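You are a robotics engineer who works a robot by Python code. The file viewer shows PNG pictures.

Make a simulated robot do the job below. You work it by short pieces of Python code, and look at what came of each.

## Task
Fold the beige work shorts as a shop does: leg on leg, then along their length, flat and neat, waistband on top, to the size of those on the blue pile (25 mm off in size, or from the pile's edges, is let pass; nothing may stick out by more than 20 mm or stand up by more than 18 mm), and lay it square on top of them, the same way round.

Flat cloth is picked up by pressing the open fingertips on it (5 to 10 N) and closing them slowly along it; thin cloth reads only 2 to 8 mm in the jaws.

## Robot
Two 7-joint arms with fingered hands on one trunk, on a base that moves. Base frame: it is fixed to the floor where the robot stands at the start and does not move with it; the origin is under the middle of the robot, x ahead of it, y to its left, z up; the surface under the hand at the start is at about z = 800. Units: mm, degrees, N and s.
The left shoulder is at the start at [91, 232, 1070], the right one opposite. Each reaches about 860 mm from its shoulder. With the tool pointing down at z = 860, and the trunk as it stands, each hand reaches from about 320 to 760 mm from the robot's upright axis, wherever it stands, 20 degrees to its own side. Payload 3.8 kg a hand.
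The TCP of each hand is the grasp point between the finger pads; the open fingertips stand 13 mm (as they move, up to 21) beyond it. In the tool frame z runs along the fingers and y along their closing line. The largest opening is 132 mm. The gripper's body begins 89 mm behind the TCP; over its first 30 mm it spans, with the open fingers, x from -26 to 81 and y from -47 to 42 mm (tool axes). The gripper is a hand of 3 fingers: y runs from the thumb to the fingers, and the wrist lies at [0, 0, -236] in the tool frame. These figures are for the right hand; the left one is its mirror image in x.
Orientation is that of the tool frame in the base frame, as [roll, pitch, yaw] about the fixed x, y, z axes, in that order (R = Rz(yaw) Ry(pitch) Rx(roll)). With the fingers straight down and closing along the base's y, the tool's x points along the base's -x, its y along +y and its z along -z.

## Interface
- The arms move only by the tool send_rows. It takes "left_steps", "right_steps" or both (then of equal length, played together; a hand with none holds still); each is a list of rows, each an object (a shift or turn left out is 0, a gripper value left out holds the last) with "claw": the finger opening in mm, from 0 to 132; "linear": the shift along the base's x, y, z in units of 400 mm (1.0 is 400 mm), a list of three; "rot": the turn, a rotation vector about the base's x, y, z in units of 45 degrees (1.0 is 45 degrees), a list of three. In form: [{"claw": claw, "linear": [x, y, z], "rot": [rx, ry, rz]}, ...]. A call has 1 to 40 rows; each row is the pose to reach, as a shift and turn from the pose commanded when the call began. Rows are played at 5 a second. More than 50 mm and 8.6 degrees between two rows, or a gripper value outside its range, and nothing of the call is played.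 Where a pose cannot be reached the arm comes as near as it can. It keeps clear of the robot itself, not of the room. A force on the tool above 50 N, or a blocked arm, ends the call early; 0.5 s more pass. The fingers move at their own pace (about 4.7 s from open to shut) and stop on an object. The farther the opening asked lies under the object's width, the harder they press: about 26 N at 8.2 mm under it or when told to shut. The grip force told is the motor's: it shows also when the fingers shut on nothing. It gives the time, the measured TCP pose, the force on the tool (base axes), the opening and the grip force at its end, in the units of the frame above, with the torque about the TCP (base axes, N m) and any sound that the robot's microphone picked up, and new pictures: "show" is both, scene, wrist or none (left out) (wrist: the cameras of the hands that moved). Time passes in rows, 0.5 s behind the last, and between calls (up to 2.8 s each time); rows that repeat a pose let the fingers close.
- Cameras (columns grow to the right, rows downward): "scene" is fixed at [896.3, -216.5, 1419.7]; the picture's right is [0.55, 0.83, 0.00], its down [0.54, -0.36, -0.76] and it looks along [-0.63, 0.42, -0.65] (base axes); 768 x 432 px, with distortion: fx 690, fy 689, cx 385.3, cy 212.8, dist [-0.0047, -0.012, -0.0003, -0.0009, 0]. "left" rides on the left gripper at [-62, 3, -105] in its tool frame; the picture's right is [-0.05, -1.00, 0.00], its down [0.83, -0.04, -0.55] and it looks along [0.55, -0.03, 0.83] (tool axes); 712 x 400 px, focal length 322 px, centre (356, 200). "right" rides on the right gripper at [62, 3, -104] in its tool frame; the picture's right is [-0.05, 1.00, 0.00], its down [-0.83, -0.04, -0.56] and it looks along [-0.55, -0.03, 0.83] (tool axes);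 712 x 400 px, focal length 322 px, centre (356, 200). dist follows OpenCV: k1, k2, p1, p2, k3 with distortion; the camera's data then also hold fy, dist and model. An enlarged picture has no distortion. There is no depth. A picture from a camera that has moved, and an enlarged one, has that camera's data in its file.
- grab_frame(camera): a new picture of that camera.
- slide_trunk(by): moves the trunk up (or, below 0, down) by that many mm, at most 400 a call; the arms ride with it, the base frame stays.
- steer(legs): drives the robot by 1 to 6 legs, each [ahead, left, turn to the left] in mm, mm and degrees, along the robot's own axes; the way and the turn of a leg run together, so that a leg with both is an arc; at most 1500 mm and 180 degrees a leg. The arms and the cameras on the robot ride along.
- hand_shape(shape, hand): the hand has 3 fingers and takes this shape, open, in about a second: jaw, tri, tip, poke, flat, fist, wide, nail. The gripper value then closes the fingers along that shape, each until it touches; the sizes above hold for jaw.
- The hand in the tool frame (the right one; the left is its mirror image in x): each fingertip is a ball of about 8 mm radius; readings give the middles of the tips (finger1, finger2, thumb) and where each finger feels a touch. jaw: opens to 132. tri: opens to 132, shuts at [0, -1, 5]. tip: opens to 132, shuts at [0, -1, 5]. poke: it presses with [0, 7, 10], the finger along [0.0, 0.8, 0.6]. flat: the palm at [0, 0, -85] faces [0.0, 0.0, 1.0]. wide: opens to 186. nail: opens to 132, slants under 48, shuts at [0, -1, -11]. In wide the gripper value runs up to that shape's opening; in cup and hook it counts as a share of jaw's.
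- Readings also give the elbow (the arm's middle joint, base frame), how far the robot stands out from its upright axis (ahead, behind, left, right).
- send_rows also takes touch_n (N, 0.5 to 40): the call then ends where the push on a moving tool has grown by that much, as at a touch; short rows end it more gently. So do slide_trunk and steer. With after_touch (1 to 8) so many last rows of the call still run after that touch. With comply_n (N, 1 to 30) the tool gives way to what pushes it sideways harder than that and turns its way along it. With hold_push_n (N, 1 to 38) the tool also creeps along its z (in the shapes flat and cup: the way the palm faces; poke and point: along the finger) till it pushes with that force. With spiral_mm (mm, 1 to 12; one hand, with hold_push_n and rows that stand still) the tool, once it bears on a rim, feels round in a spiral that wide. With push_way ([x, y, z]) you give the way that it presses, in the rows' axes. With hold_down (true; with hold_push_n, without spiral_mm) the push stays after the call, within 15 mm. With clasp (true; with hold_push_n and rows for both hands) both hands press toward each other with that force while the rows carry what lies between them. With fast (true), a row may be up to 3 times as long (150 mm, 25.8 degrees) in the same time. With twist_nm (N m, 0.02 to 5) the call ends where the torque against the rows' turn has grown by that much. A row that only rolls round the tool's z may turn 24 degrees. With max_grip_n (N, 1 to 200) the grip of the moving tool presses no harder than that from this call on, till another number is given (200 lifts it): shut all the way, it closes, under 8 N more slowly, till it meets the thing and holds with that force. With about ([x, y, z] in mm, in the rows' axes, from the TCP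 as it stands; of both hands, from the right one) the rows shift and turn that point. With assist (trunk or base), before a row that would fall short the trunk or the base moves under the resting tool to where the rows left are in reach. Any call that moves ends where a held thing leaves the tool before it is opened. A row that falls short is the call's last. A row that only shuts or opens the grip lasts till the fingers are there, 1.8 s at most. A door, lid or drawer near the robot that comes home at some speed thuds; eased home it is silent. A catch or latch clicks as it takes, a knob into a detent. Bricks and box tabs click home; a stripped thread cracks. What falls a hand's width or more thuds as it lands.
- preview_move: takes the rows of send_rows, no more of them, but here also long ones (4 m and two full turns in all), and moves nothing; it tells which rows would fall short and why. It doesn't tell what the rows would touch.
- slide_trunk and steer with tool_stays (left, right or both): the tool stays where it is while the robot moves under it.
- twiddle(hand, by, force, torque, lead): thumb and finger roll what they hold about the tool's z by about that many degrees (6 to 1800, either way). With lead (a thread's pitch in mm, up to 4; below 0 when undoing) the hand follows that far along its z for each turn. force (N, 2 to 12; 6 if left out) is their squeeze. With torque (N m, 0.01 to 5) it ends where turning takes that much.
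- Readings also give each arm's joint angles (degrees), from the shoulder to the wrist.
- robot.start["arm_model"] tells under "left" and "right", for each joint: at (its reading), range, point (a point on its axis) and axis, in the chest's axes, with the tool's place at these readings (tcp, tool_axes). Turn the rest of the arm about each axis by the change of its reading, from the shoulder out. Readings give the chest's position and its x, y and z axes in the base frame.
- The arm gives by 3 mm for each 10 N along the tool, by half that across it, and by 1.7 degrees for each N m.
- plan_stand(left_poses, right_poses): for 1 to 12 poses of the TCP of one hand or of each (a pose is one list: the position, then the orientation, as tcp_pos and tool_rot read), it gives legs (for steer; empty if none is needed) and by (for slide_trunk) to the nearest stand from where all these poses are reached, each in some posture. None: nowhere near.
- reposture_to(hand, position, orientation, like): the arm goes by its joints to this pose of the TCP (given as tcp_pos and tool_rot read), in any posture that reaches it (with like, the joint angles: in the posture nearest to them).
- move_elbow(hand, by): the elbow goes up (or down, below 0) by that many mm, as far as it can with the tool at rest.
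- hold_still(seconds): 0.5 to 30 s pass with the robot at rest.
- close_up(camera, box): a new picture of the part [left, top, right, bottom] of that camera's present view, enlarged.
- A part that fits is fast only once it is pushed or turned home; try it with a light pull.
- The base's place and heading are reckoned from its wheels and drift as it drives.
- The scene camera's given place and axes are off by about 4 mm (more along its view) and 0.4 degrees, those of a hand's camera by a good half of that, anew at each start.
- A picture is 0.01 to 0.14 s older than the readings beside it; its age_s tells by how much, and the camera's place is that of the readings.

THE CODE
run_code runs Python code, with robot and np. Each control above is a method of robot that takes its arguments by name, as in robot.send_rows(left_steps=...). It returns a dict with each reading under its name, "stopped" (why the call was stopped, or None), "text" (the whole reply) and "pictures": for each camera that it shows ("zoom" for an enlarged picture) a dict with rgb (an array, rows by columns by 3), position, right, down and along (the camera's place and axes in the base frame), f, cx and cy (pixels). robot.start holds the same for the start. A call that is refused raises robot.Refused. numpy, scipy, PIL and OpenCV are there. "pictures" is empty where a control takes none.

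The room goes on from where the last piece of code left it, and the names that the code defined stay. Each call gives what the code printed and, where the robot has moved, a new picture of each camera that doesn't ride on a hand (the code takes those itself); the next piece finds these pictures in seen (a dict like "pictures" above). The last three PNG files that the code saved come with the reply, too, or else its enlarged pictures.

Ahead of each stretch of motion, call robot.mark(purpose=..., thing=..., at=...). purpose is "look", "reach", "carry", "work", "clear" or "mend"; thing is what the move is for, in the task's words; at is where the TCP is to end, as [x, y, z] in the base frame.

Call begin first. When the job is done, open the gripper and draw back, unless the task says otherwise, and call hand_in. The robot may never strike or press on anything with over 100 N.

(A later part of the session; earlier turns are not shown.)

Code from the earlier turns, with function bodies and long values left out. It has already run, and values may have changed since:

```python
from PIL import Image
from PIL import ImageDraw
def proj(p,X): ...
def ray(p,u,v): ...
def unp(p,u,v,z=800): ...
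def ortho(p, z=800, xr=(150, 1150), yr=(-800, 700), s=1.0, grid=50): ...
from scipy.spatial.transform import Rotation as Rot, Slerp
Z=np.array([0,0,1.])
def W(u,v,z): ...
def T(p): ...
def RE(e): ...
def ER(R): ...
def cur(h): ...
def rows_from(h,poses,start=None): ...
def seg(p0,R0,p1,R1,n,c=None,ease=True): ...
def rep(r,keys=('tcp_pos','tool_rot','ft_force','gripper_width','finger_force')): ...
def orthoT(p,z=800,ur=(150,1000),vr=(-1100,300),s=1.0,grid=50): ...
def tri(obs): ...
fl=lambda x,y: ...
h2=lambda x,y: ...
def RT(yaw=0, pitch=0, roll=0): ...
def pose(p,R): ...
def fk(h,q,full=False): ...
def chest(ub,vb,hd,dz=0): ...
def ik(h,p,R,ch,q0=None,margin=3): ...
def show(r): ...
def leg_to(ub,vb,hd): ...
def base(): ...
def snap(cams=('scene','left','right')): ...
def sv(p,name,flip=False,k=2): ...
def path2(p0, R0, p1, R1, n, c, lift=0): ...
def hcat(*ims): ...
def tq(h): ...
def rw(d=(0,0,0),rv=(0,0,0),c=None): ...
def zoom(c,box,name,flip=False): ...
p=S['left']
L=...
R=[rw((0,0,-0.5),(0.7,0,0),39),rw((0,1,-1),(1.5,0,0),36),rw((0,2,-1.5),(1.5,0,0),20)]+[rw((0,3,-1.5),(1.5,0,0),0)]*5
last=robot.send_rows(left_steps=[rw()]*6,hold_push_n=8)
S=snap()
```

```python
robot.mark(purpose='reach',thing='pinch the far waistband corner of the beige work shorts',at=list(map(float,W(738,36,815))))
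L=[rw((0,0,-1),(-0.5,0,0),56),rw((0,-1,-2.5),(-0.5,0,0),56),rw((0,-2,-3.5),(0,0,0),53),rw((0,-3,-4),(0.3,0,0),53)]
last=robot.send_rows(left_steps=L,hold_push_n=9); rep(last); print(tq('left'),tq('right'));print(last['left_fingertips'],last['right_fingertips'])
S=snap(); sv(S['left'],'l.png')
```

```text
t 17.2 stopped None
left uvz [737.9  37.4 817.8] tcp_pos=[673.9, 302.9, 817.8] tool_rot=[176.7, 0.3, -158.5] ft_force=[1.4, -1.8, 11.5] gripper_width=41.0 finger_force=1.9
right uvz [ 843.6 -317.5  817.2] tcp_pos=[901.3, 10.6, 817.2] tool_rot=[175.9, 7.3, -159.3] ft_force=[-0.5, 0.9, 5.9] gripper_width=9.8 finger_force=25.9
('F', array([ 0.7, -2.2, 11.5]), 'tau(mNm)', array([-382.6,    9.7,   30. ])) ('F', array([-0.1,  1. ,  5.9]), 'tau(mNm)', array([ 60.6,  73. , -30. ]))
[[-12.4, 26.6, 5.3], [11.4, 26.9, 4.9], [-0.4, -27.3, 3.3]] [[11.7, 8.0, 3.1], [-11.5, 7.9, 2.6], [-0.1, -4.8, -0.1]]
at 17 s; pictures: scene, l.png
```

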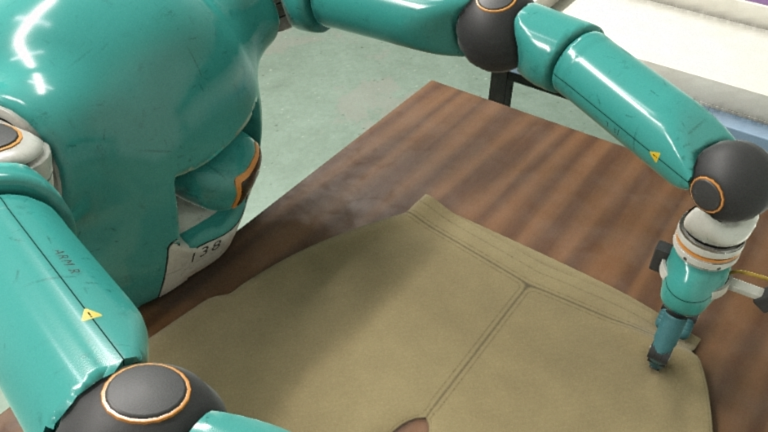

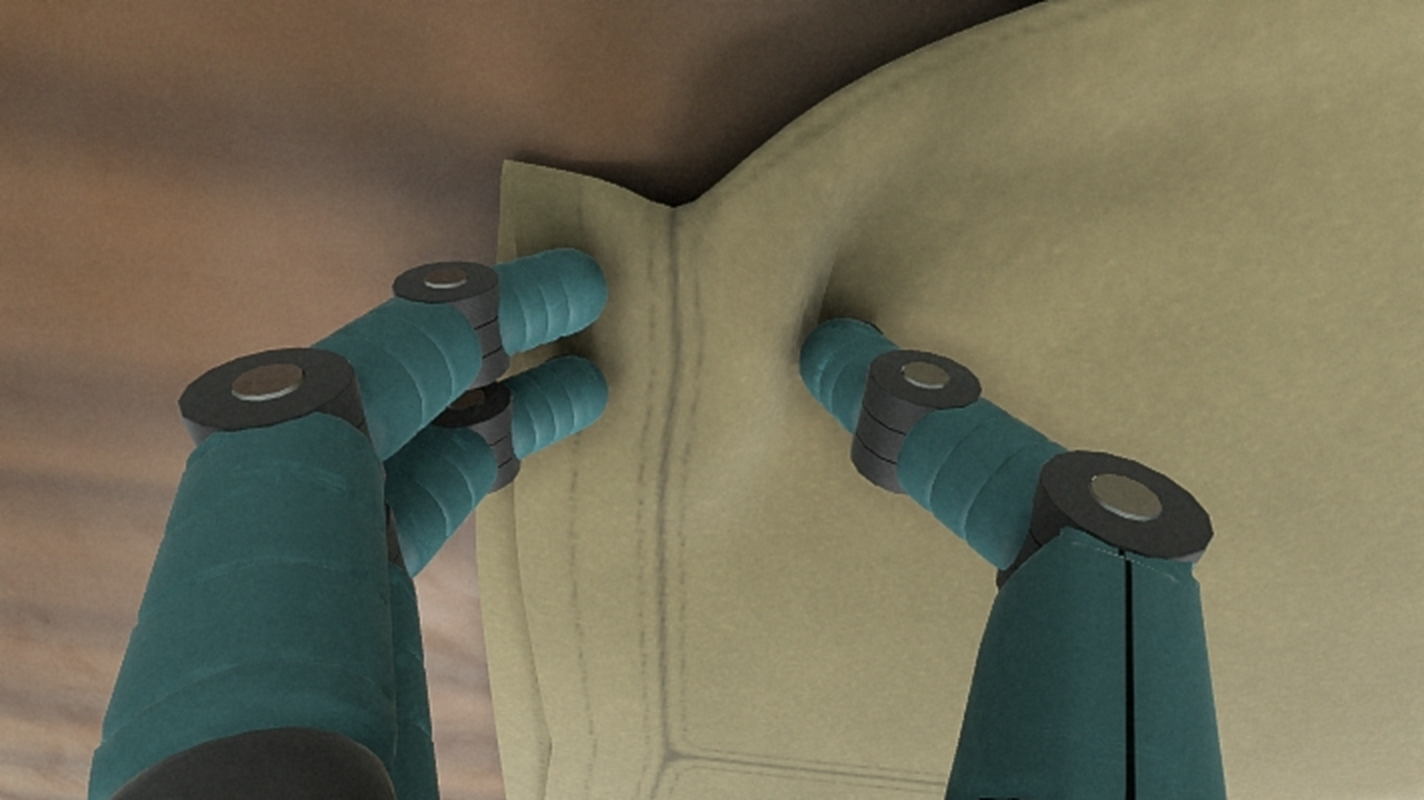

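```python
L=[rw((0,0,-0.5),(-0.5,0,0),50),rw((0,0,-1.5),(-0.5,0,0),47),rw((0,0,-2.5),(0,0,0),44),rw((0,0,-3),(0,0,0),30)]+[rw((0,0,-3),(0,0,0),0)]*2
last=robot.send_rows(left_steps=L,hold_push_n=9); rep(last); print(tq('left'),tq('right'));print(last['left_fingertips'],last['right_fingertips'])
S=snap(); sv(S['left'],'l.png'); zoom('scene',[600,270,760,380],'z2.png')
```

```text
t 19.9 stopped None
left uvz [737.7  37.1 815.8] tcp_pos=[673.8, 302.5, 815.8] tool_rot=[175.8, 0.4, -158.5] ft_force=[0.2, -2.6, 11.1] gripper_width=13.9 finger_force=26.5
right uvz [ 843.5 -317.3  817.3] tcp_pos=[901.1, 10.8, 817.3] tool_rot=[175.9, 7.3, -159.3] ft_force=[-0.7, 1.4, 5.7] gripper_width=9.8 finger_force=26.1
('F', array([-0.8, -2.5, 11.1]), 'tau(mNm)', array([-22.3,  -2.1, -30. ])) ('F', array([-0.1,  1.6,  5.7]), 'tau(mNm)', array([ 51.3,  76.6, -20. ]))
[[-12.6, 8.1, 2.0], [11.4, 8.9, 1.7], [0.5, -8.2, 0.3]] [[11.7, 8.0, 3.1], [-11.5, 7.9, 2.6], [-0.1, -4.8, -0.1]]
at 20 s; pictures: scene, l.png, z2.png
```

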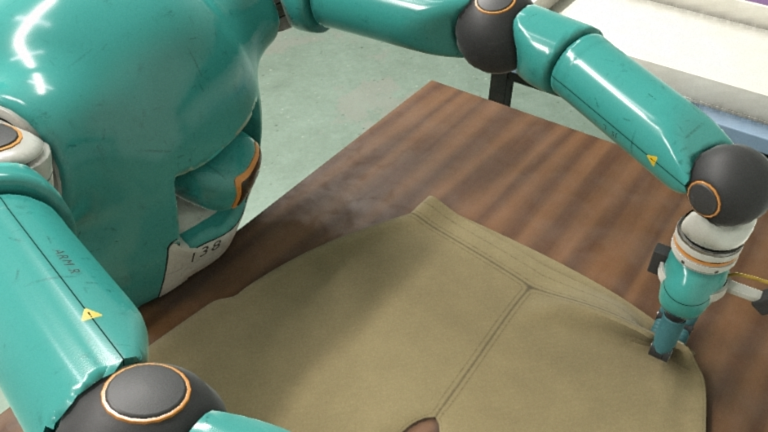

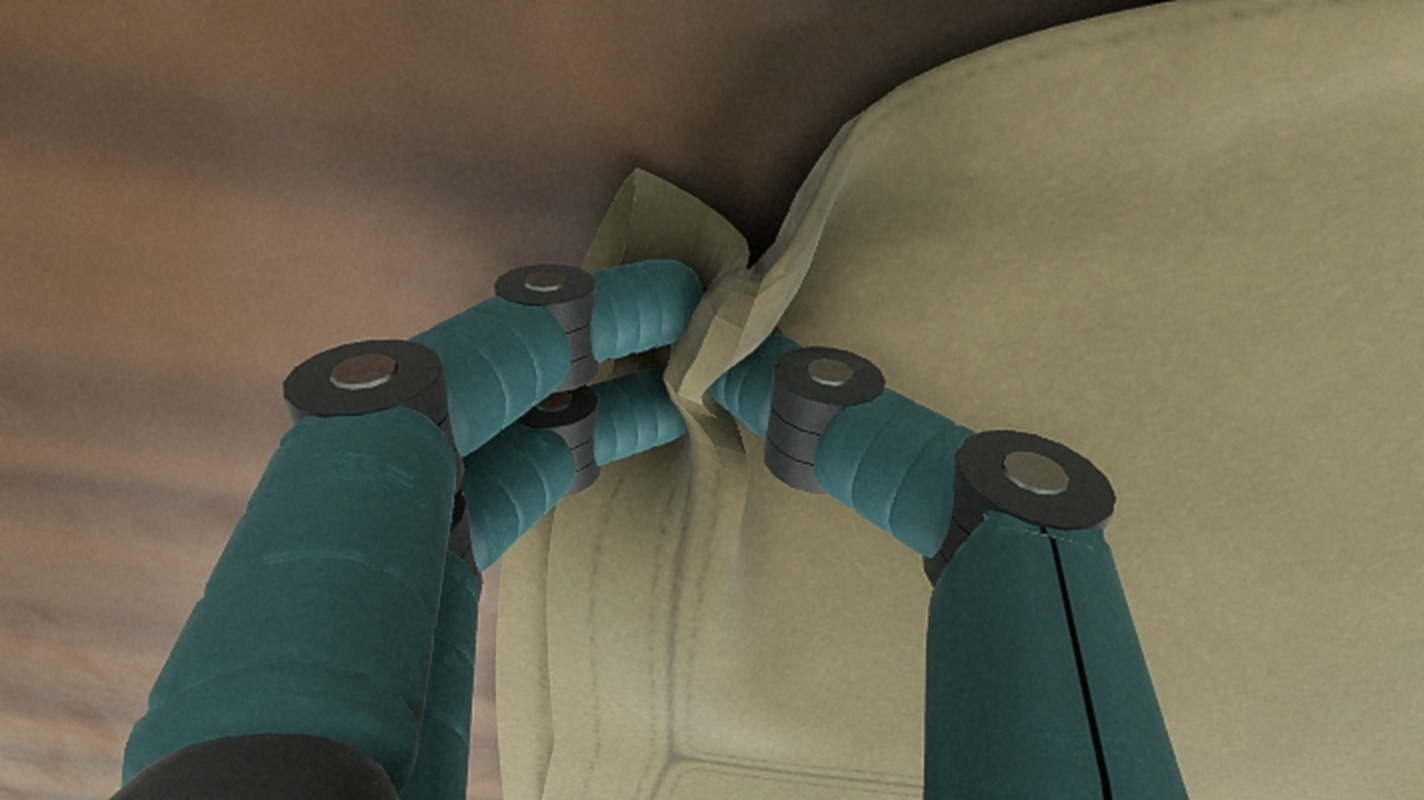

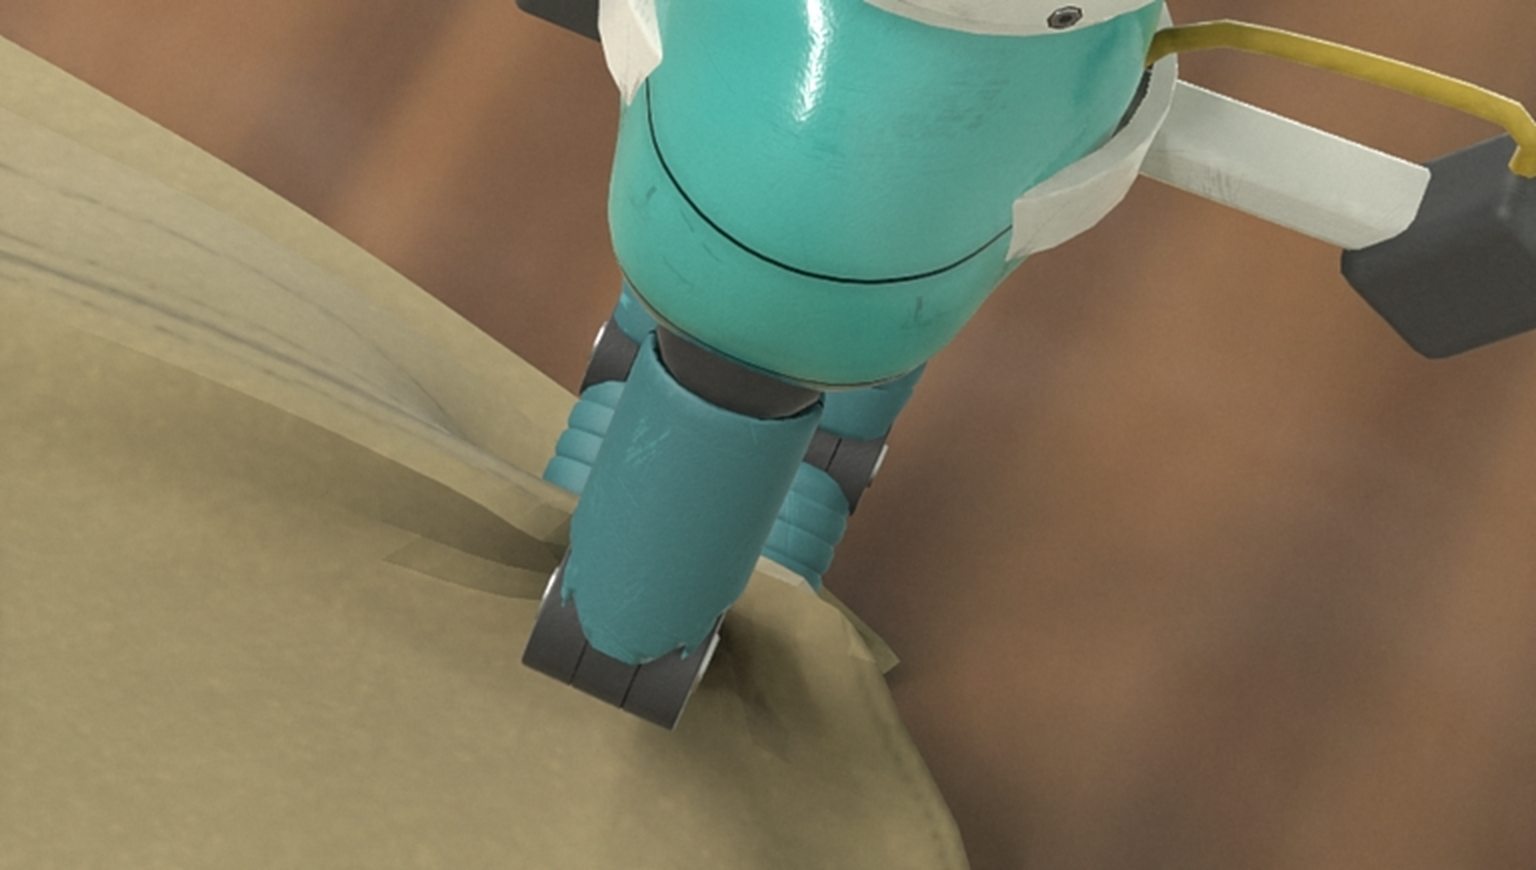

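```python
p=S['scene']
for n,a in [('seam top',(529,290)),('crotch',(436,418)),('near waist',(431,195))]: print(n,T(unp(p,*a,z=805)))
UC=566
def arc(h,th0,th1,r0,k,v0,v1,R0,R1,n,zb=816,c=None,uc=None):
    uc=UC if uc is None else uc
    s=Slerp([0,1],Rot.concatenate([R0,R1])); out=[]
    for i in range(1,n+1):
        t=i/n; t=0.6*t+0.4*t*t*(3-2*t); th=np.radians(th0+(th1-th0)*t); r=r0*(1-k*np.sin(th))
        out.append((W(uc+r*np.cos(th),v0+(v1-v0)*t,zb+r*np.sin(th)),s(t),c))
    return out
pR,RR=cur('right');pL,RL=cur('left')
A_R=arc('right',0,54,277,0.11,-317,-315,RR,RT(8,7),10); A_L=arc('left',0,53,172,0.08,37,37,RL,RT(8,5),10)
print(T(A_R[-1][0]),T(A_L[-1][0]),np.linalg.norm(pR-pL),[round(np.linalg.norm(a[0]-b[0])) for a,b in zip(A_R,A_L)])
rR=rows_from('right',A_R,(pR-Z*1.5,RR)); rL=rows_from('left',A_L,(pL-Z*3,RL))
pv=robot.preview_move(left_steps=rL,right_steps=rR); print(pv['text'].split('\n')[0])
robot.mark(purpose='work',thing='fold the beige work shorts leg on leg',at=list(map(float,W(285,-317,830))))
last=robot.send_rows(left_steps=rL,right_steps=rR); rep(last)
S=snap(); sv(S['left'],'l.png'); sv(S['right'],'r.png',True)
```

```text
seam top [571.1  40.  805. ]
crotch [ 572.3 -174.7  805. ]
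near waist [377.1 126.1 805. ]
[ 714.3 -315.  1020.2] [662.9  37.  944.6] 369.80593559325143 [369, 368, 368, 367, 366, 366, 365, 364, 364, 364]
every row is in reach
t 22.4 stopped None
left uvz [663.1  39.4 941.6] tcp_pos=[603.5, 277.6, 941.6] tool_rot=[-179.7, 4.5, -150.8] ft_force=[0.6, -1.2, -0.4] gripper_width=8.6 finger_force=25.8
right uvz [ 714.3 -316.6 1018.2] tcp_pos=[780.5, -35.5, 1018.2] tool_rot=[-178.5, 6.9, -150.6] ft_force=[-0.8, 1.7, -1.0] gripper_width=5.3 finger_force=26.2
at 24 s; pictures: scene, l.png, r.png
```

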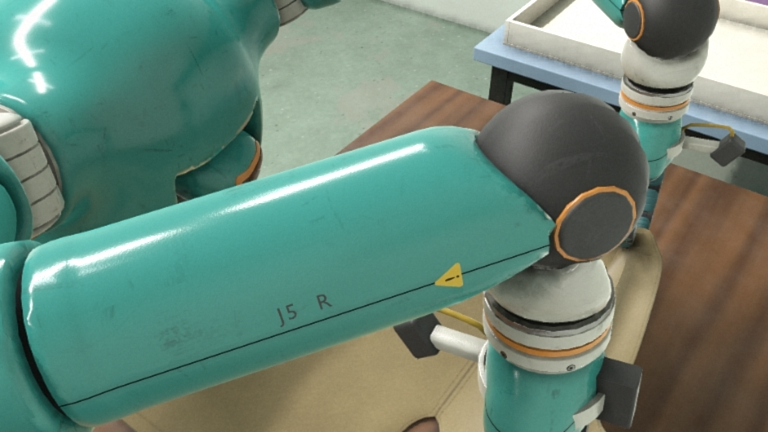

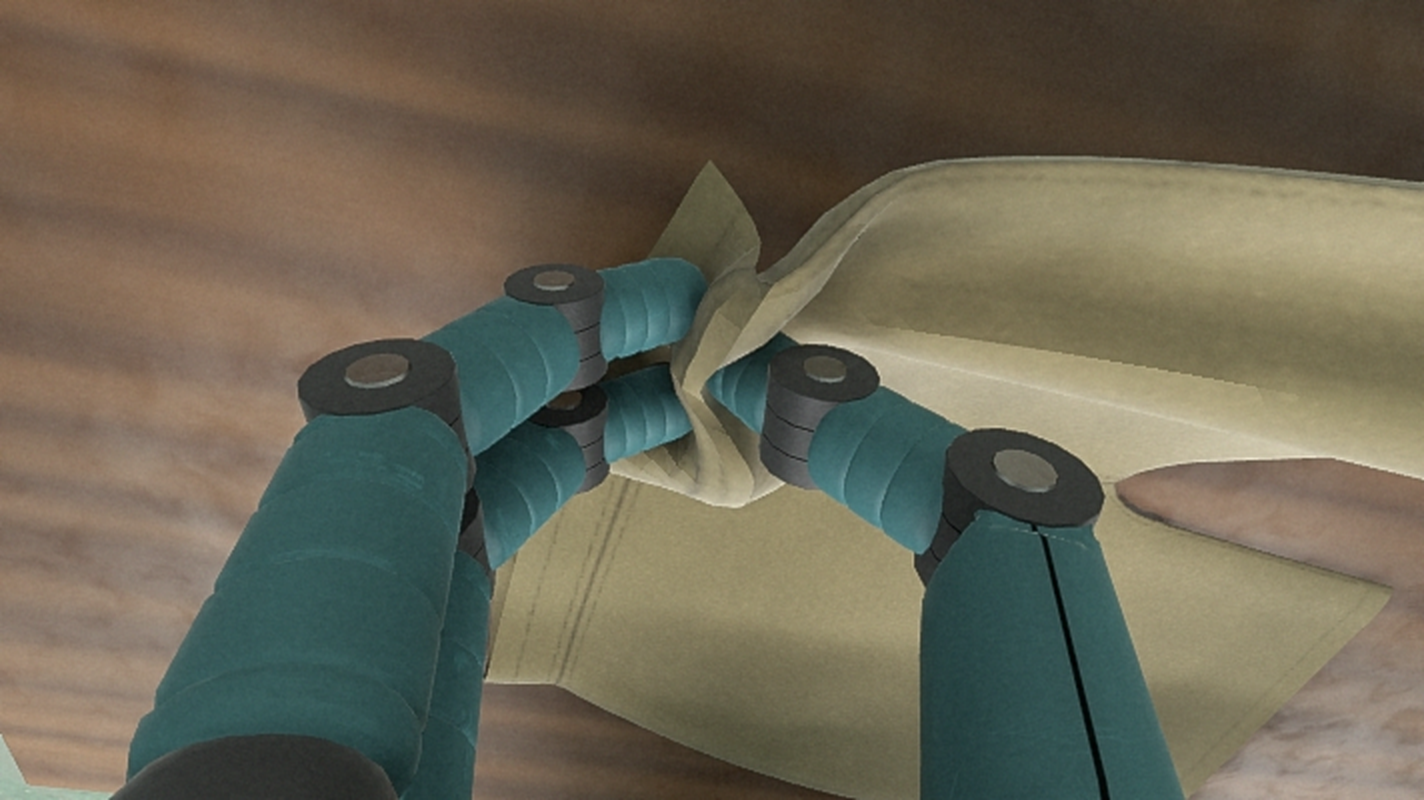

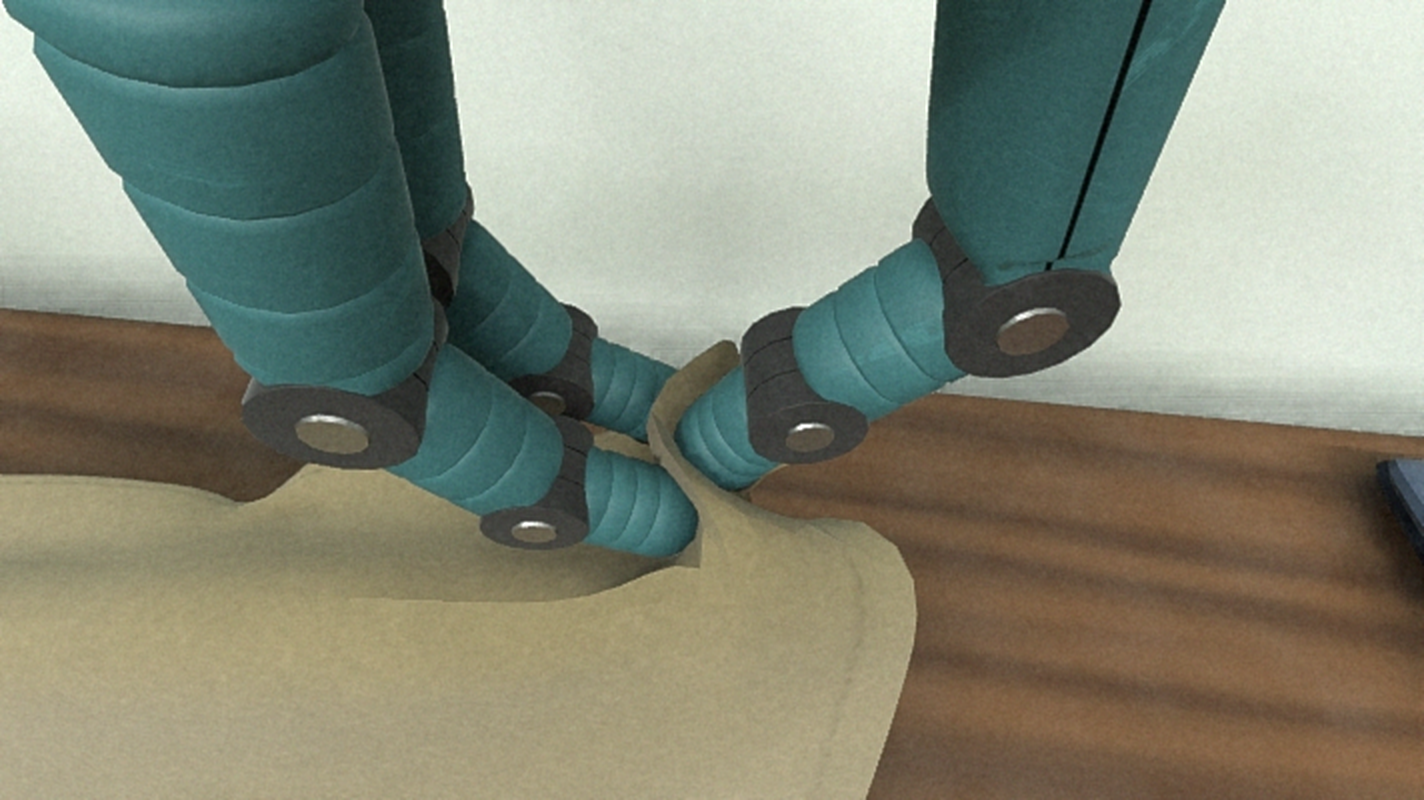

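```python
ub,vb=base()[0]; hd=base()[1]
def ride(pt,ub2,vb2,hd2):
    (ub,vb),hd=base(); q=T(pt); a=np.radians(hd2-hd); d=q[:2]-[ub,vb]
    return np.array([ub2+np.cos(a)*d[0]-np.sin(a)*d[1],vb2+np.sin(a)*d[0]+np.cos(a)*d[1],q[2]]).round(1)
st=(-125,26,-5)
print(ride(last['left_tcp_pos'],*st),ride(last['right_tcp_pos'],*st))
ch=chest(*st)
for h,g,Rg in [('left',W(400,37,835),RT(0,25)),('right',W(300,-316,835),RT(0,25)),('left',W(560,70,825),RT(0,0)),('right',W(380,70,825),RT(0,0)),('left',W(560,70,825),RT(-90,0)),('right',W(380,70,825),RT(90,0)),('left',W(560,70,825),RT(90,0)),('right',W(380,70,825),RT(-90,0))]:
    q,e,ea=ik(h,g,Rg,ch,last[h+'_joint angles']); print(h,T(g),q.round(),round(e),round(ea))
lg=leg_to(*st); print(lg)
robot.mark(purpose='work',thing='fold the beige work shorts leg on leg',at=list(map(float,W(300,-317,835))))
last=robot.steer(legs=[lg]); rep(last); print(base())
S=snap(); sv(S['left'],'l.png'); sv(S['right'],'r.png',True)
```

```text
[474.6  36.1 941.6] [ 419.4 -319.3 1018.2]
left [400.  37. 835.] [ 123.   51.  -90.  116. -110.   79.   11.] 0 0
right [ 300. -316.  835.] [119. 105. -99. 139.  69. -58. -27.] 0 0
left [560.  70. 825.] [121.  33. -91.  42. -75.  84. -51.] 0 0
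right [380.  70. 825.] [127.  26. -90.  78. 102. -79. -17.] 0 0
left [560.  70. 825.] [ 120.   33.  -88.   42.  -78.   85. -141.] 0 0
right [380.  70. 825.] [ 125.   26.  -86.   78.   99.  -82. -106.] 0 0
left [560.  70. 825.] [123.  33. -97.  42. -70.  82.  38.] 0 0
right [380.  70. 825.] [132.  25. -97.  78. 109. -73.  71.] 0 0
[-207.60957352340048, 185.28444472547852, -16.999999999999996]
t 25.9 stopped None
left uvz [474.9  40.8 941. ] tcp_pos=[427.6, 210.5, 941.0] tool_rot=[-179.2, 4.6, -167.2] ft_force=[0.2, -0.9, -0.5] gripper_width=8.2 finger_force=26.1
right uvz [ 423.6 -314.7 1016.9] tcp_pos=[509.0, -139.3, 1016.9] tool_rot=[-178.5, 6.7, -167.0] ft_force=[-0.1, 1.2, -0.7] gripper_width=5.3 finger_force=26.0
(array([-126.1,   23. ]), np.float64(-4.5))
at 27 s; pictures: scene, l.png, r.png
```

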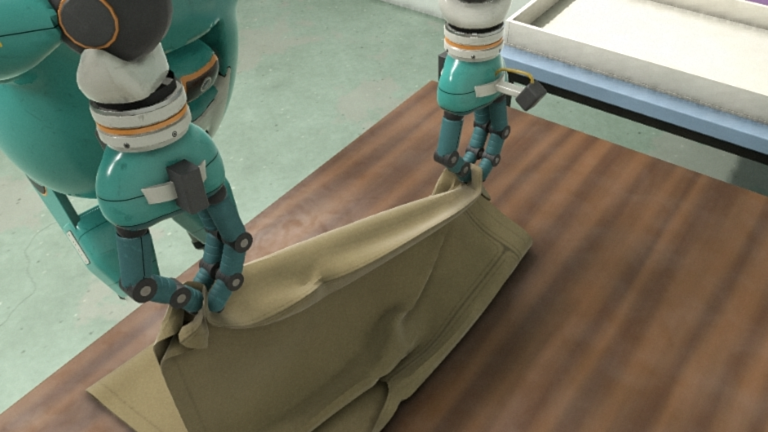

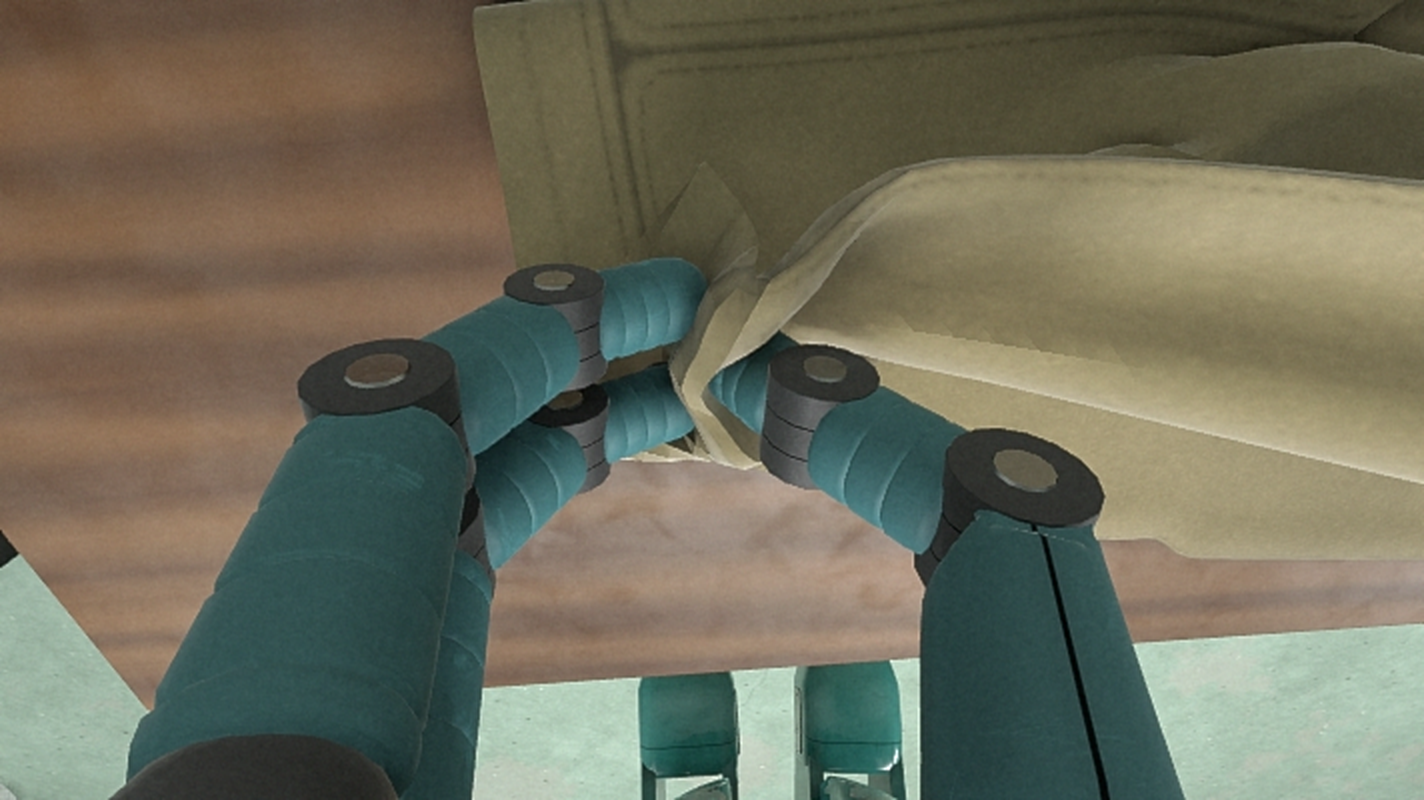

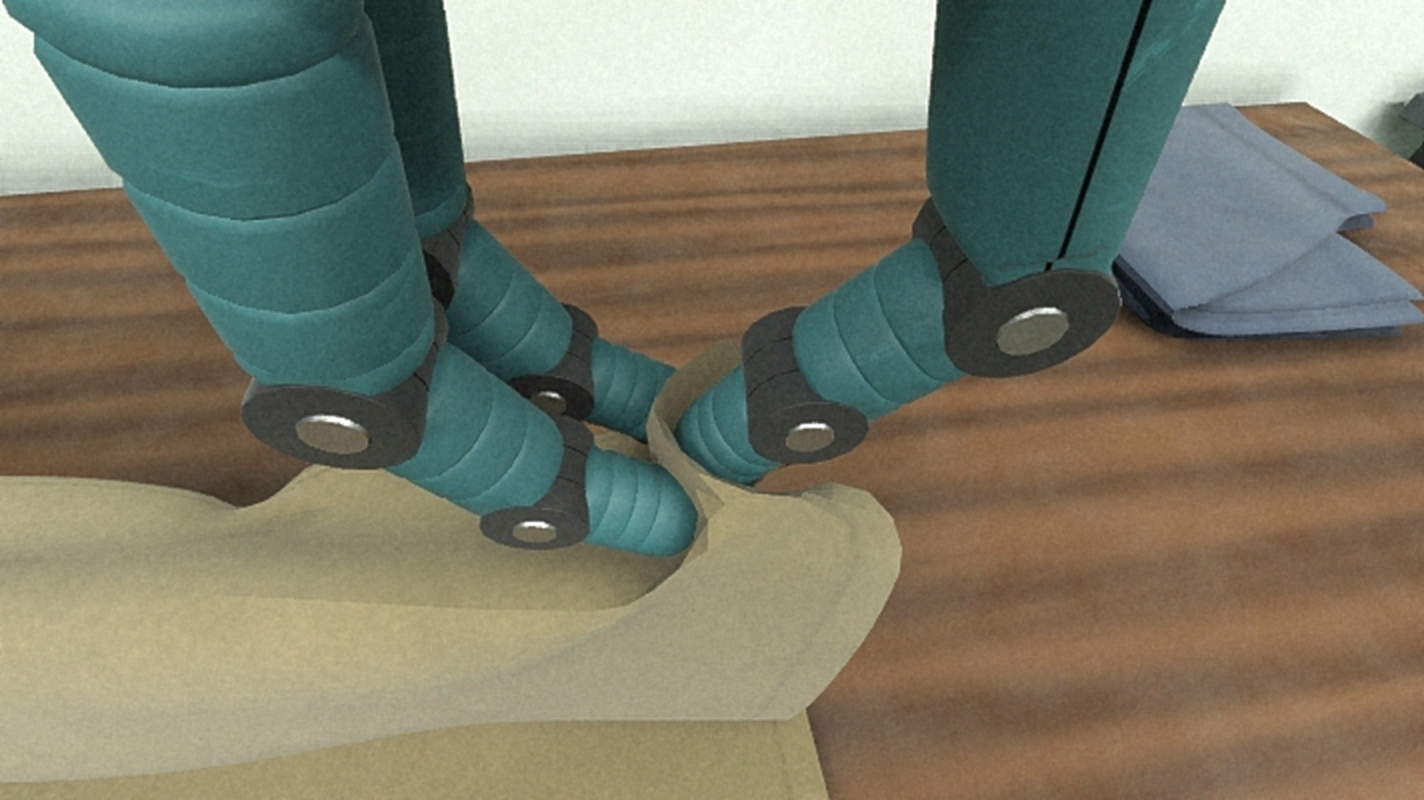

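```python
z=zoom('scene',[60,130,580,432],'z1.png')
orthoT(S['scene'],z=805,ur=(150,700),vr=(-450,200),s=2).save('o.png')
Ppile2=robot.close_up(camera='right',box=[0,220,200,360])['pictures']['zoom']; sv(Ppile2,'z2.png',True)
```

```text
at 27 s; pictures: z1.png, o.png, z2.png
```

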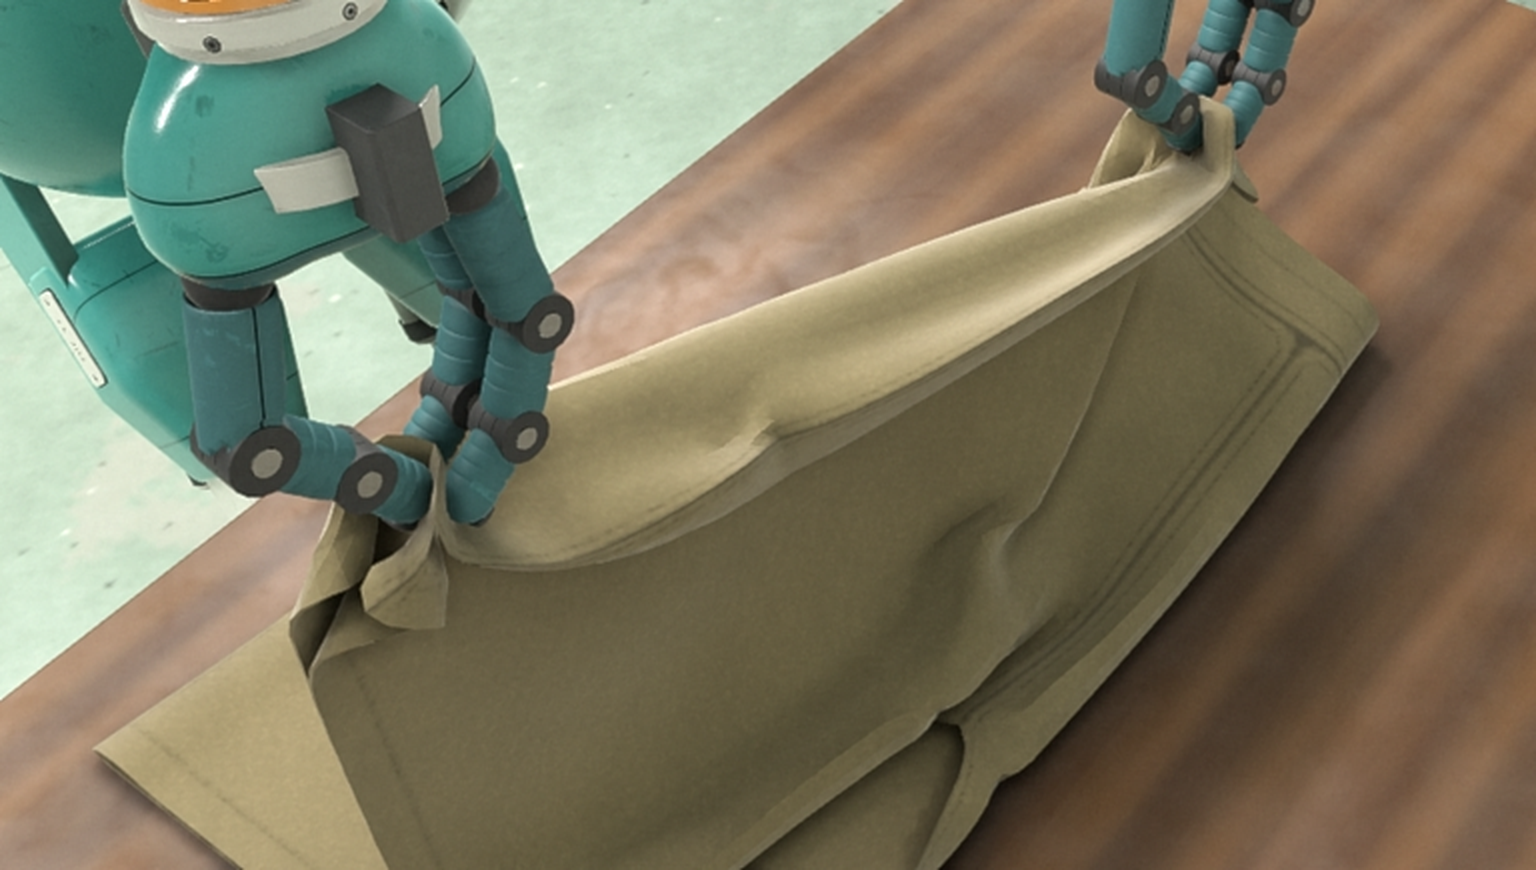

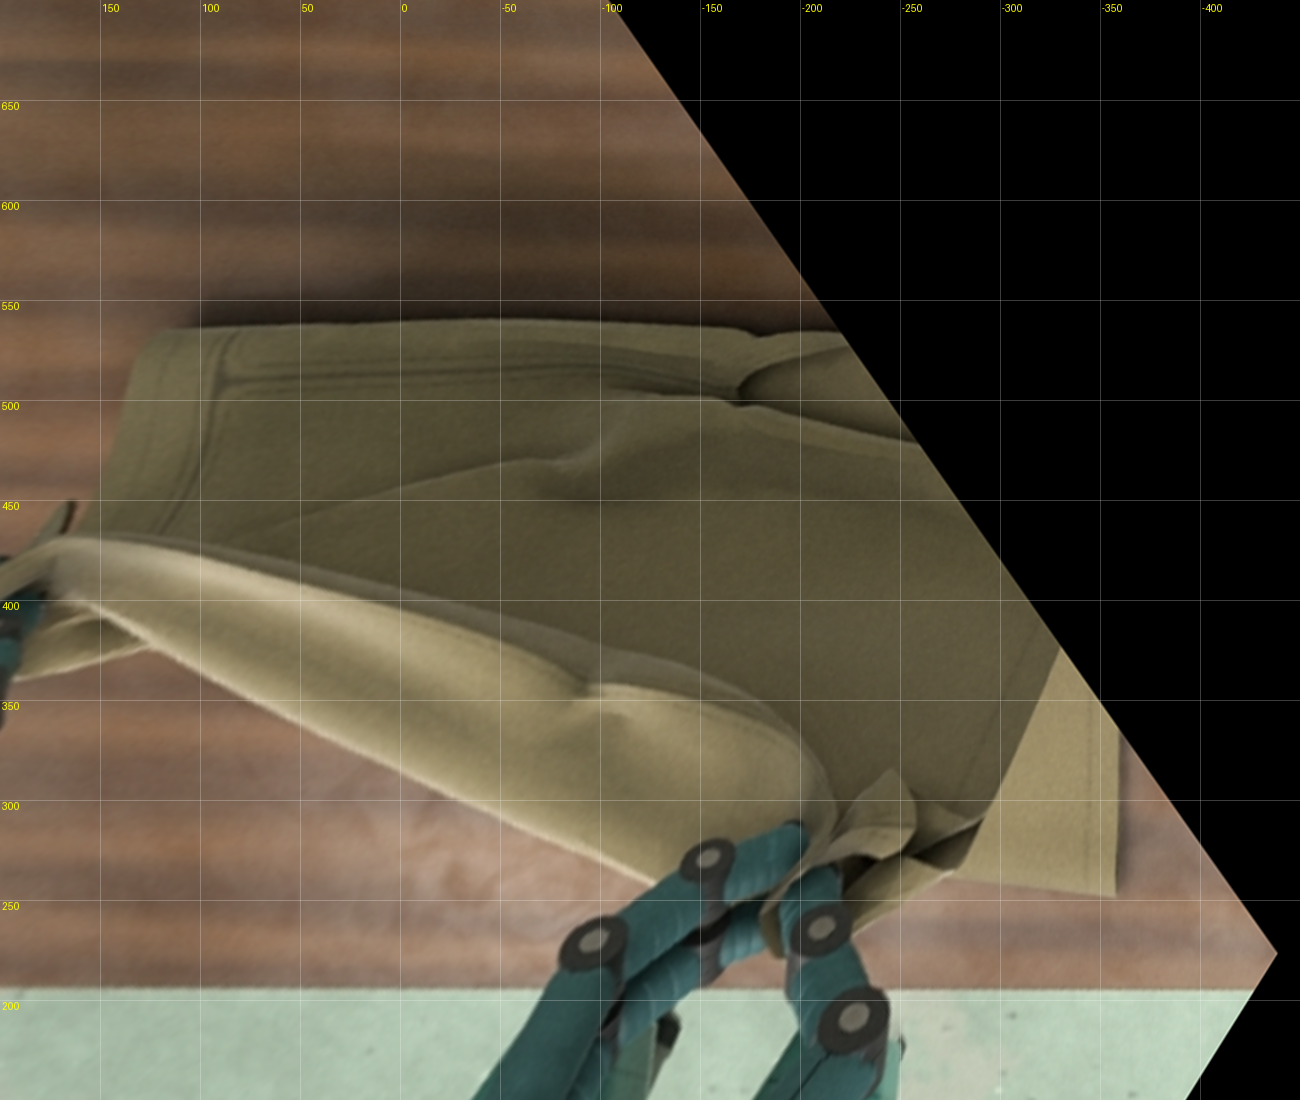

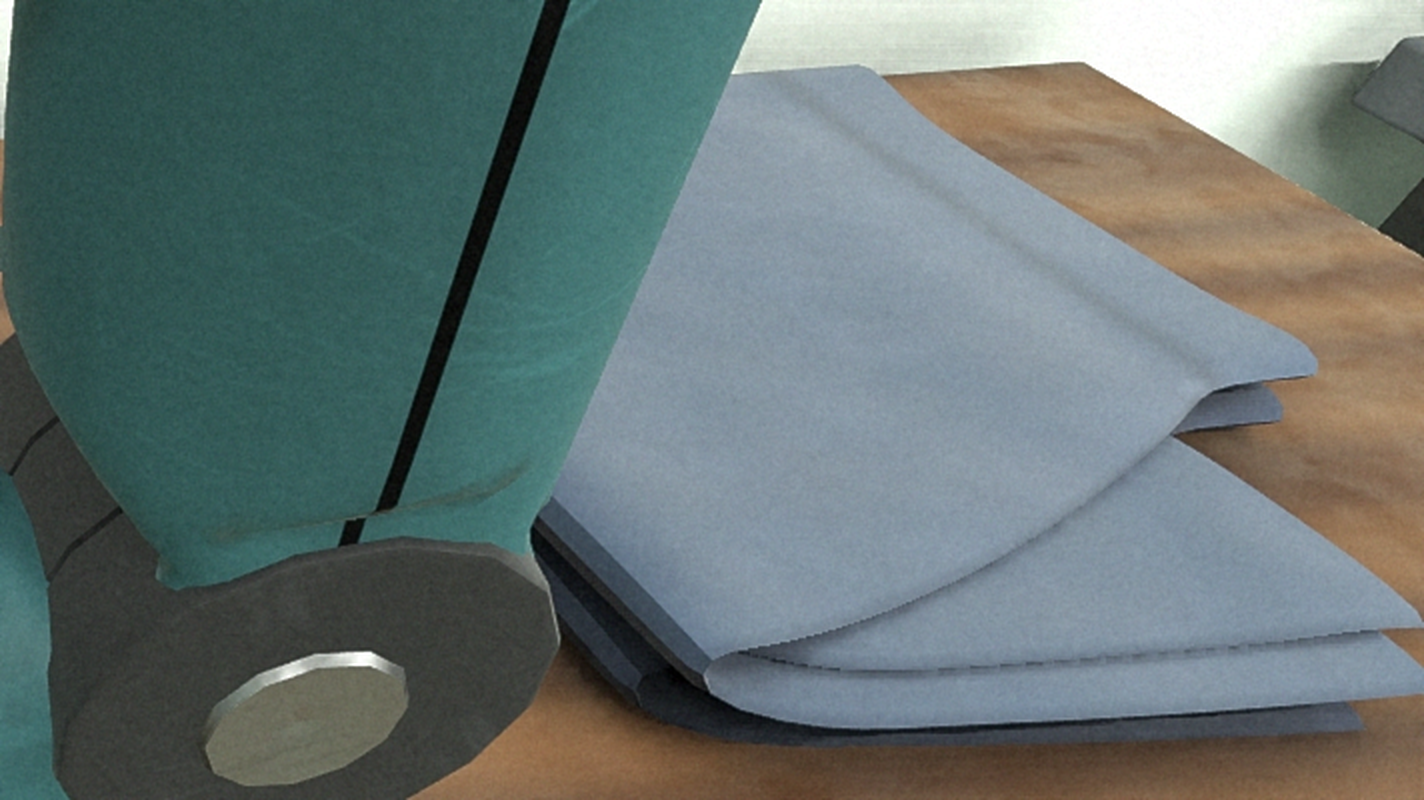

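```python
def tips(h):
    p,R=cur(h); return [p+R.apply(t) for t in last[h+'_fingertips']]
im=Image.fromarray(z['rgb']).resize((z['rgb'].shape[1]*2,z['rgb'].shape[0]*2),Image.LANCZOS); d=ImageDraw.Draw(im)
for h in('left','right'):
    for t in tips(h):
        q=proj(z,t); r=8*z['f']/q[2]*2; d.ellipse([q[0]*2-r,q[1]*2-r,q[0]*2+r,q[1]*2+r],outline=(255,0,0))
im.save('z1.png')
p=S['left']
print('table edge (left cam)',T(unp(p,*h2(520,686),z=800)),T(unp(p,*h2(1400,625),z=800)),'side',T(unp(p,*h2(100,648),z=800)))
print('table edge (scene)',T(unp(p:=S['scene'],432,80,z=800)),T(unp(p,0,413,z=800)))
X,e=tri([(S['left'],*h2(617,52)),(z,*h2(1305,345))]);print('back seam top',T(X),e)
X,e=tri([(S['left'],*h2(474,8)),(z,*h2(1380,325))]);print('fold waist',T(X),e)
pR,RR=cur('right');pL,RL=cur('left')
def bez(p0,pc,p1,R0,R1,n,c=None):
    s=Slerp([0,1],Rot.concatenate([R0,R1])); out=[]
    for i in range(1,n+1):
        t=i/n; t=0.6*t+0.4*t*t*(3-2*t)
        out.append(((1-t)**2*p0+2*t*(1-t)*pc+t*t*p1,s(t),c))
    return out
eR=W(345,-314,856); eL=W(450,39,852)
B_R=bez(pR,W(365,-314,950),eR,RR,RT(0,62),12); B_L=bez(pL,W(455,40,905),eL,RL,RT(0,60),12)
print([round(np.linalg.norm(a[0]-b[0])) for a,b in zip(B_R,B_L)],np.linalg.norm(pR-pL))
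rR=rows_from('right',B_R); rL=rows_from('left',B_L)
print(robot.preview_move(left_steps=rL,right_steps=rR)['text'])
ch=(np.array(last['chest position']),np.array(last['chest axes']).T)
for h,b in(('right',B_R),('left',B_L)):
    q=last[h+'_joint angles']
    for a in b[1::2]:
        q,e,ea=ik(h,a[0],a[1],ch,q); print(h,q.round(),round(e),round(ea))
```

```text
table edge (left cam) [208.6 178.4 800. ] [ 200.8 -327.2  800. ] side [267.5 400.1 800. ]
table edge (scene) [203.4 406.3 800. ] [ 199.9 -425.3  800. ]
back seam top [526.5  63.1 829.7] [0.6, 0.6]
fold waist [542.7 106.4 817.1] [0.5, 0.5]
[367, 367, 366, 366, 366, 366, 367, 367, 367, 368, 368, 368] 367.0787517686089
right hand would fall short: row 11, 12 (row 11: joint 4 at its end (1 is at the shoulder); short by 12.0 mm and 4.0 degrees; another posture of the arm reaches the last pose; with assist the robot looks for a place from which the rows are in reach)
left fingertips at the last pose, as now bent (base frame): [[410.0, 210.0, 861.0], [399.0, 205.0, 841.0], [408.0, 193.0, 852.0]]
right fingertips at the last pose, as now bent (base frame): [[430.0, -160.0, 844.0], [440.0, -156.0, 865.0], [437.0, -171.0, 856.0]]
right [135.  84. -88. 100. 101. -88. -43.] 0 0
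right [132.  93. -88. 115.  92. -77. -36.] 0 0
right [127. 101. -90. 130.  76. -66. -27.] 0 0
right [ 135.  106. -111.  141.   50.  -56.  -13.] 0 0
right [ 153.  107. -144.  141.   22.  -46.    2.] 15 3
right [ 137.  104. -144.  141.  -12.  -47.   25.] 19 3
left [133.  51. -90.  87. -80.  80. -29.] 0 0
left [133.  54. -92.  99. -92.  75. -16.] 0 0
left [ 132.   54.  -94.  110. -109.   74.   -0.] 0 0
left [ 129.   53.  -96.  118. -126.   78.   14.] 0 0
left [ 125.   49. -100.  122. -141.   85.   25.] 0 0
left [ 122.   46. -103.  123. -151.   91.   32.] 0 0
at 27 s; pictures: scene, z1.png
```

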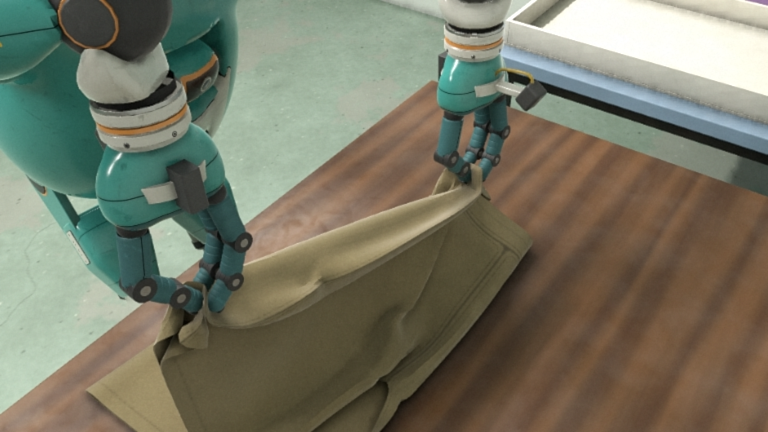

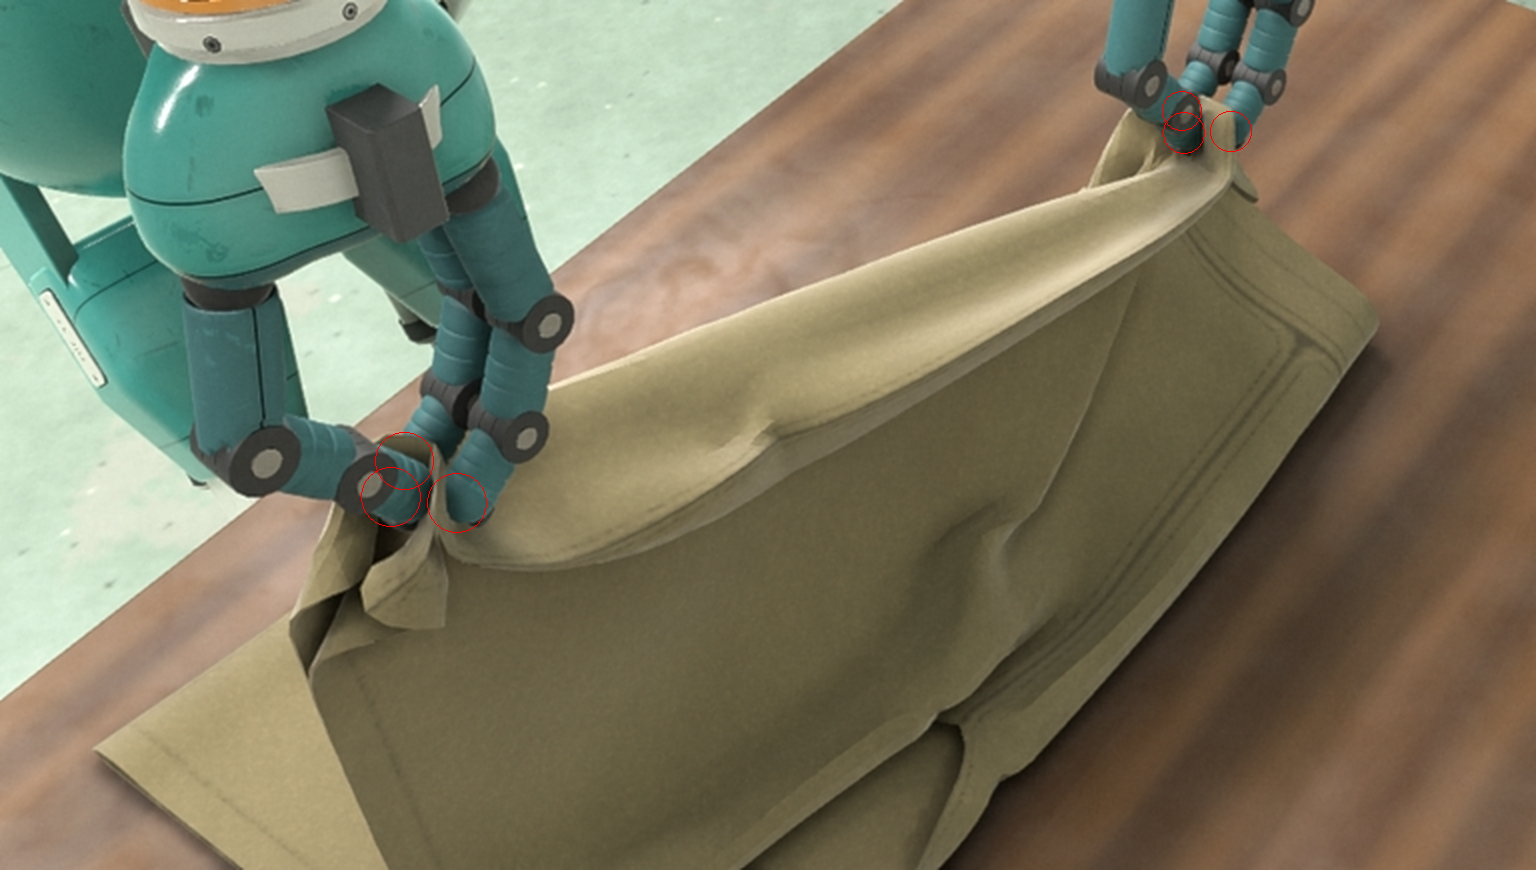

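```python
Rz=lambda a:Rot.from_euler('z',a,degrees=True)
for yw in (12,18,24):
    B_R=bez(pR,W(365,-314,950),eR,RR,Rz(yw)*RT(0,60),13); B_L=bez(pL,W(455,40,905),eL,RL,RT(0,60),13)
    rR=rows_from('right',B_R); rL=rows_from('left',B_L)
    tx=robot.preview_move(left_steps=rL,right_steps=rR)['text']; print(yw,tx.split('\n')[0])
    q,e,ea=ik('right',B_R[-1][0],B_R[-1][1],ch,[127,101,-90,130,76,-66,-27],margin=0); print(q.round(),e)
    if tx.startswith('every') and yw>=18: break
if tx.startswith('every'):
    robot.mark(purpose='work',thing='fold the beige work shorts leg on leg',at=list(map(float,eR)))
    last=robot.send_rows(left_steps=rL,right_steps=rR); rep(last); print(last['right_joint angles'],last['right_elbow'])
    S=snap(); z=zoom('scene',[60,130,580,432],'z1.png'); sv(S['left'],'l.png'); sv(S['right'],'r.png',True)
```

```text
12 every row is in reach
[ 107.  112. -109.  142.   -7.  -33.   12.] 0.004994726432986857
18 every row is in reach
[ 115.  114. -118.  139.   -9.  -23.   10.] 0.006814499070706256
t 29.6 stopped None
left uvz [448.8  39.9 852.4] tcp_pos=[403.6, 200.2, 852.4] tool_rot=[179.6, 59.9, -159.2] ft_force=[-0.3, -2.5, -0.1] gripper_width=7.9 finger_force=26.2
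right uvz [ 344.3 -313.1  856.2] tcp_pos=[434.5, -166.6, 856.2] tool_rot=[179.7, 60.1, -141.3] ft_force=[-0.2, 2.2, 0.0] gripper_width=5.3 finger_force=26.1
[105.7, 113.9, -108.3, 139.4, -10.3, -23.7, 12.6] [150.1, -512.9, 1137.0]
at 30 s; pictures: scene, z1.png, l.png, r.png
```

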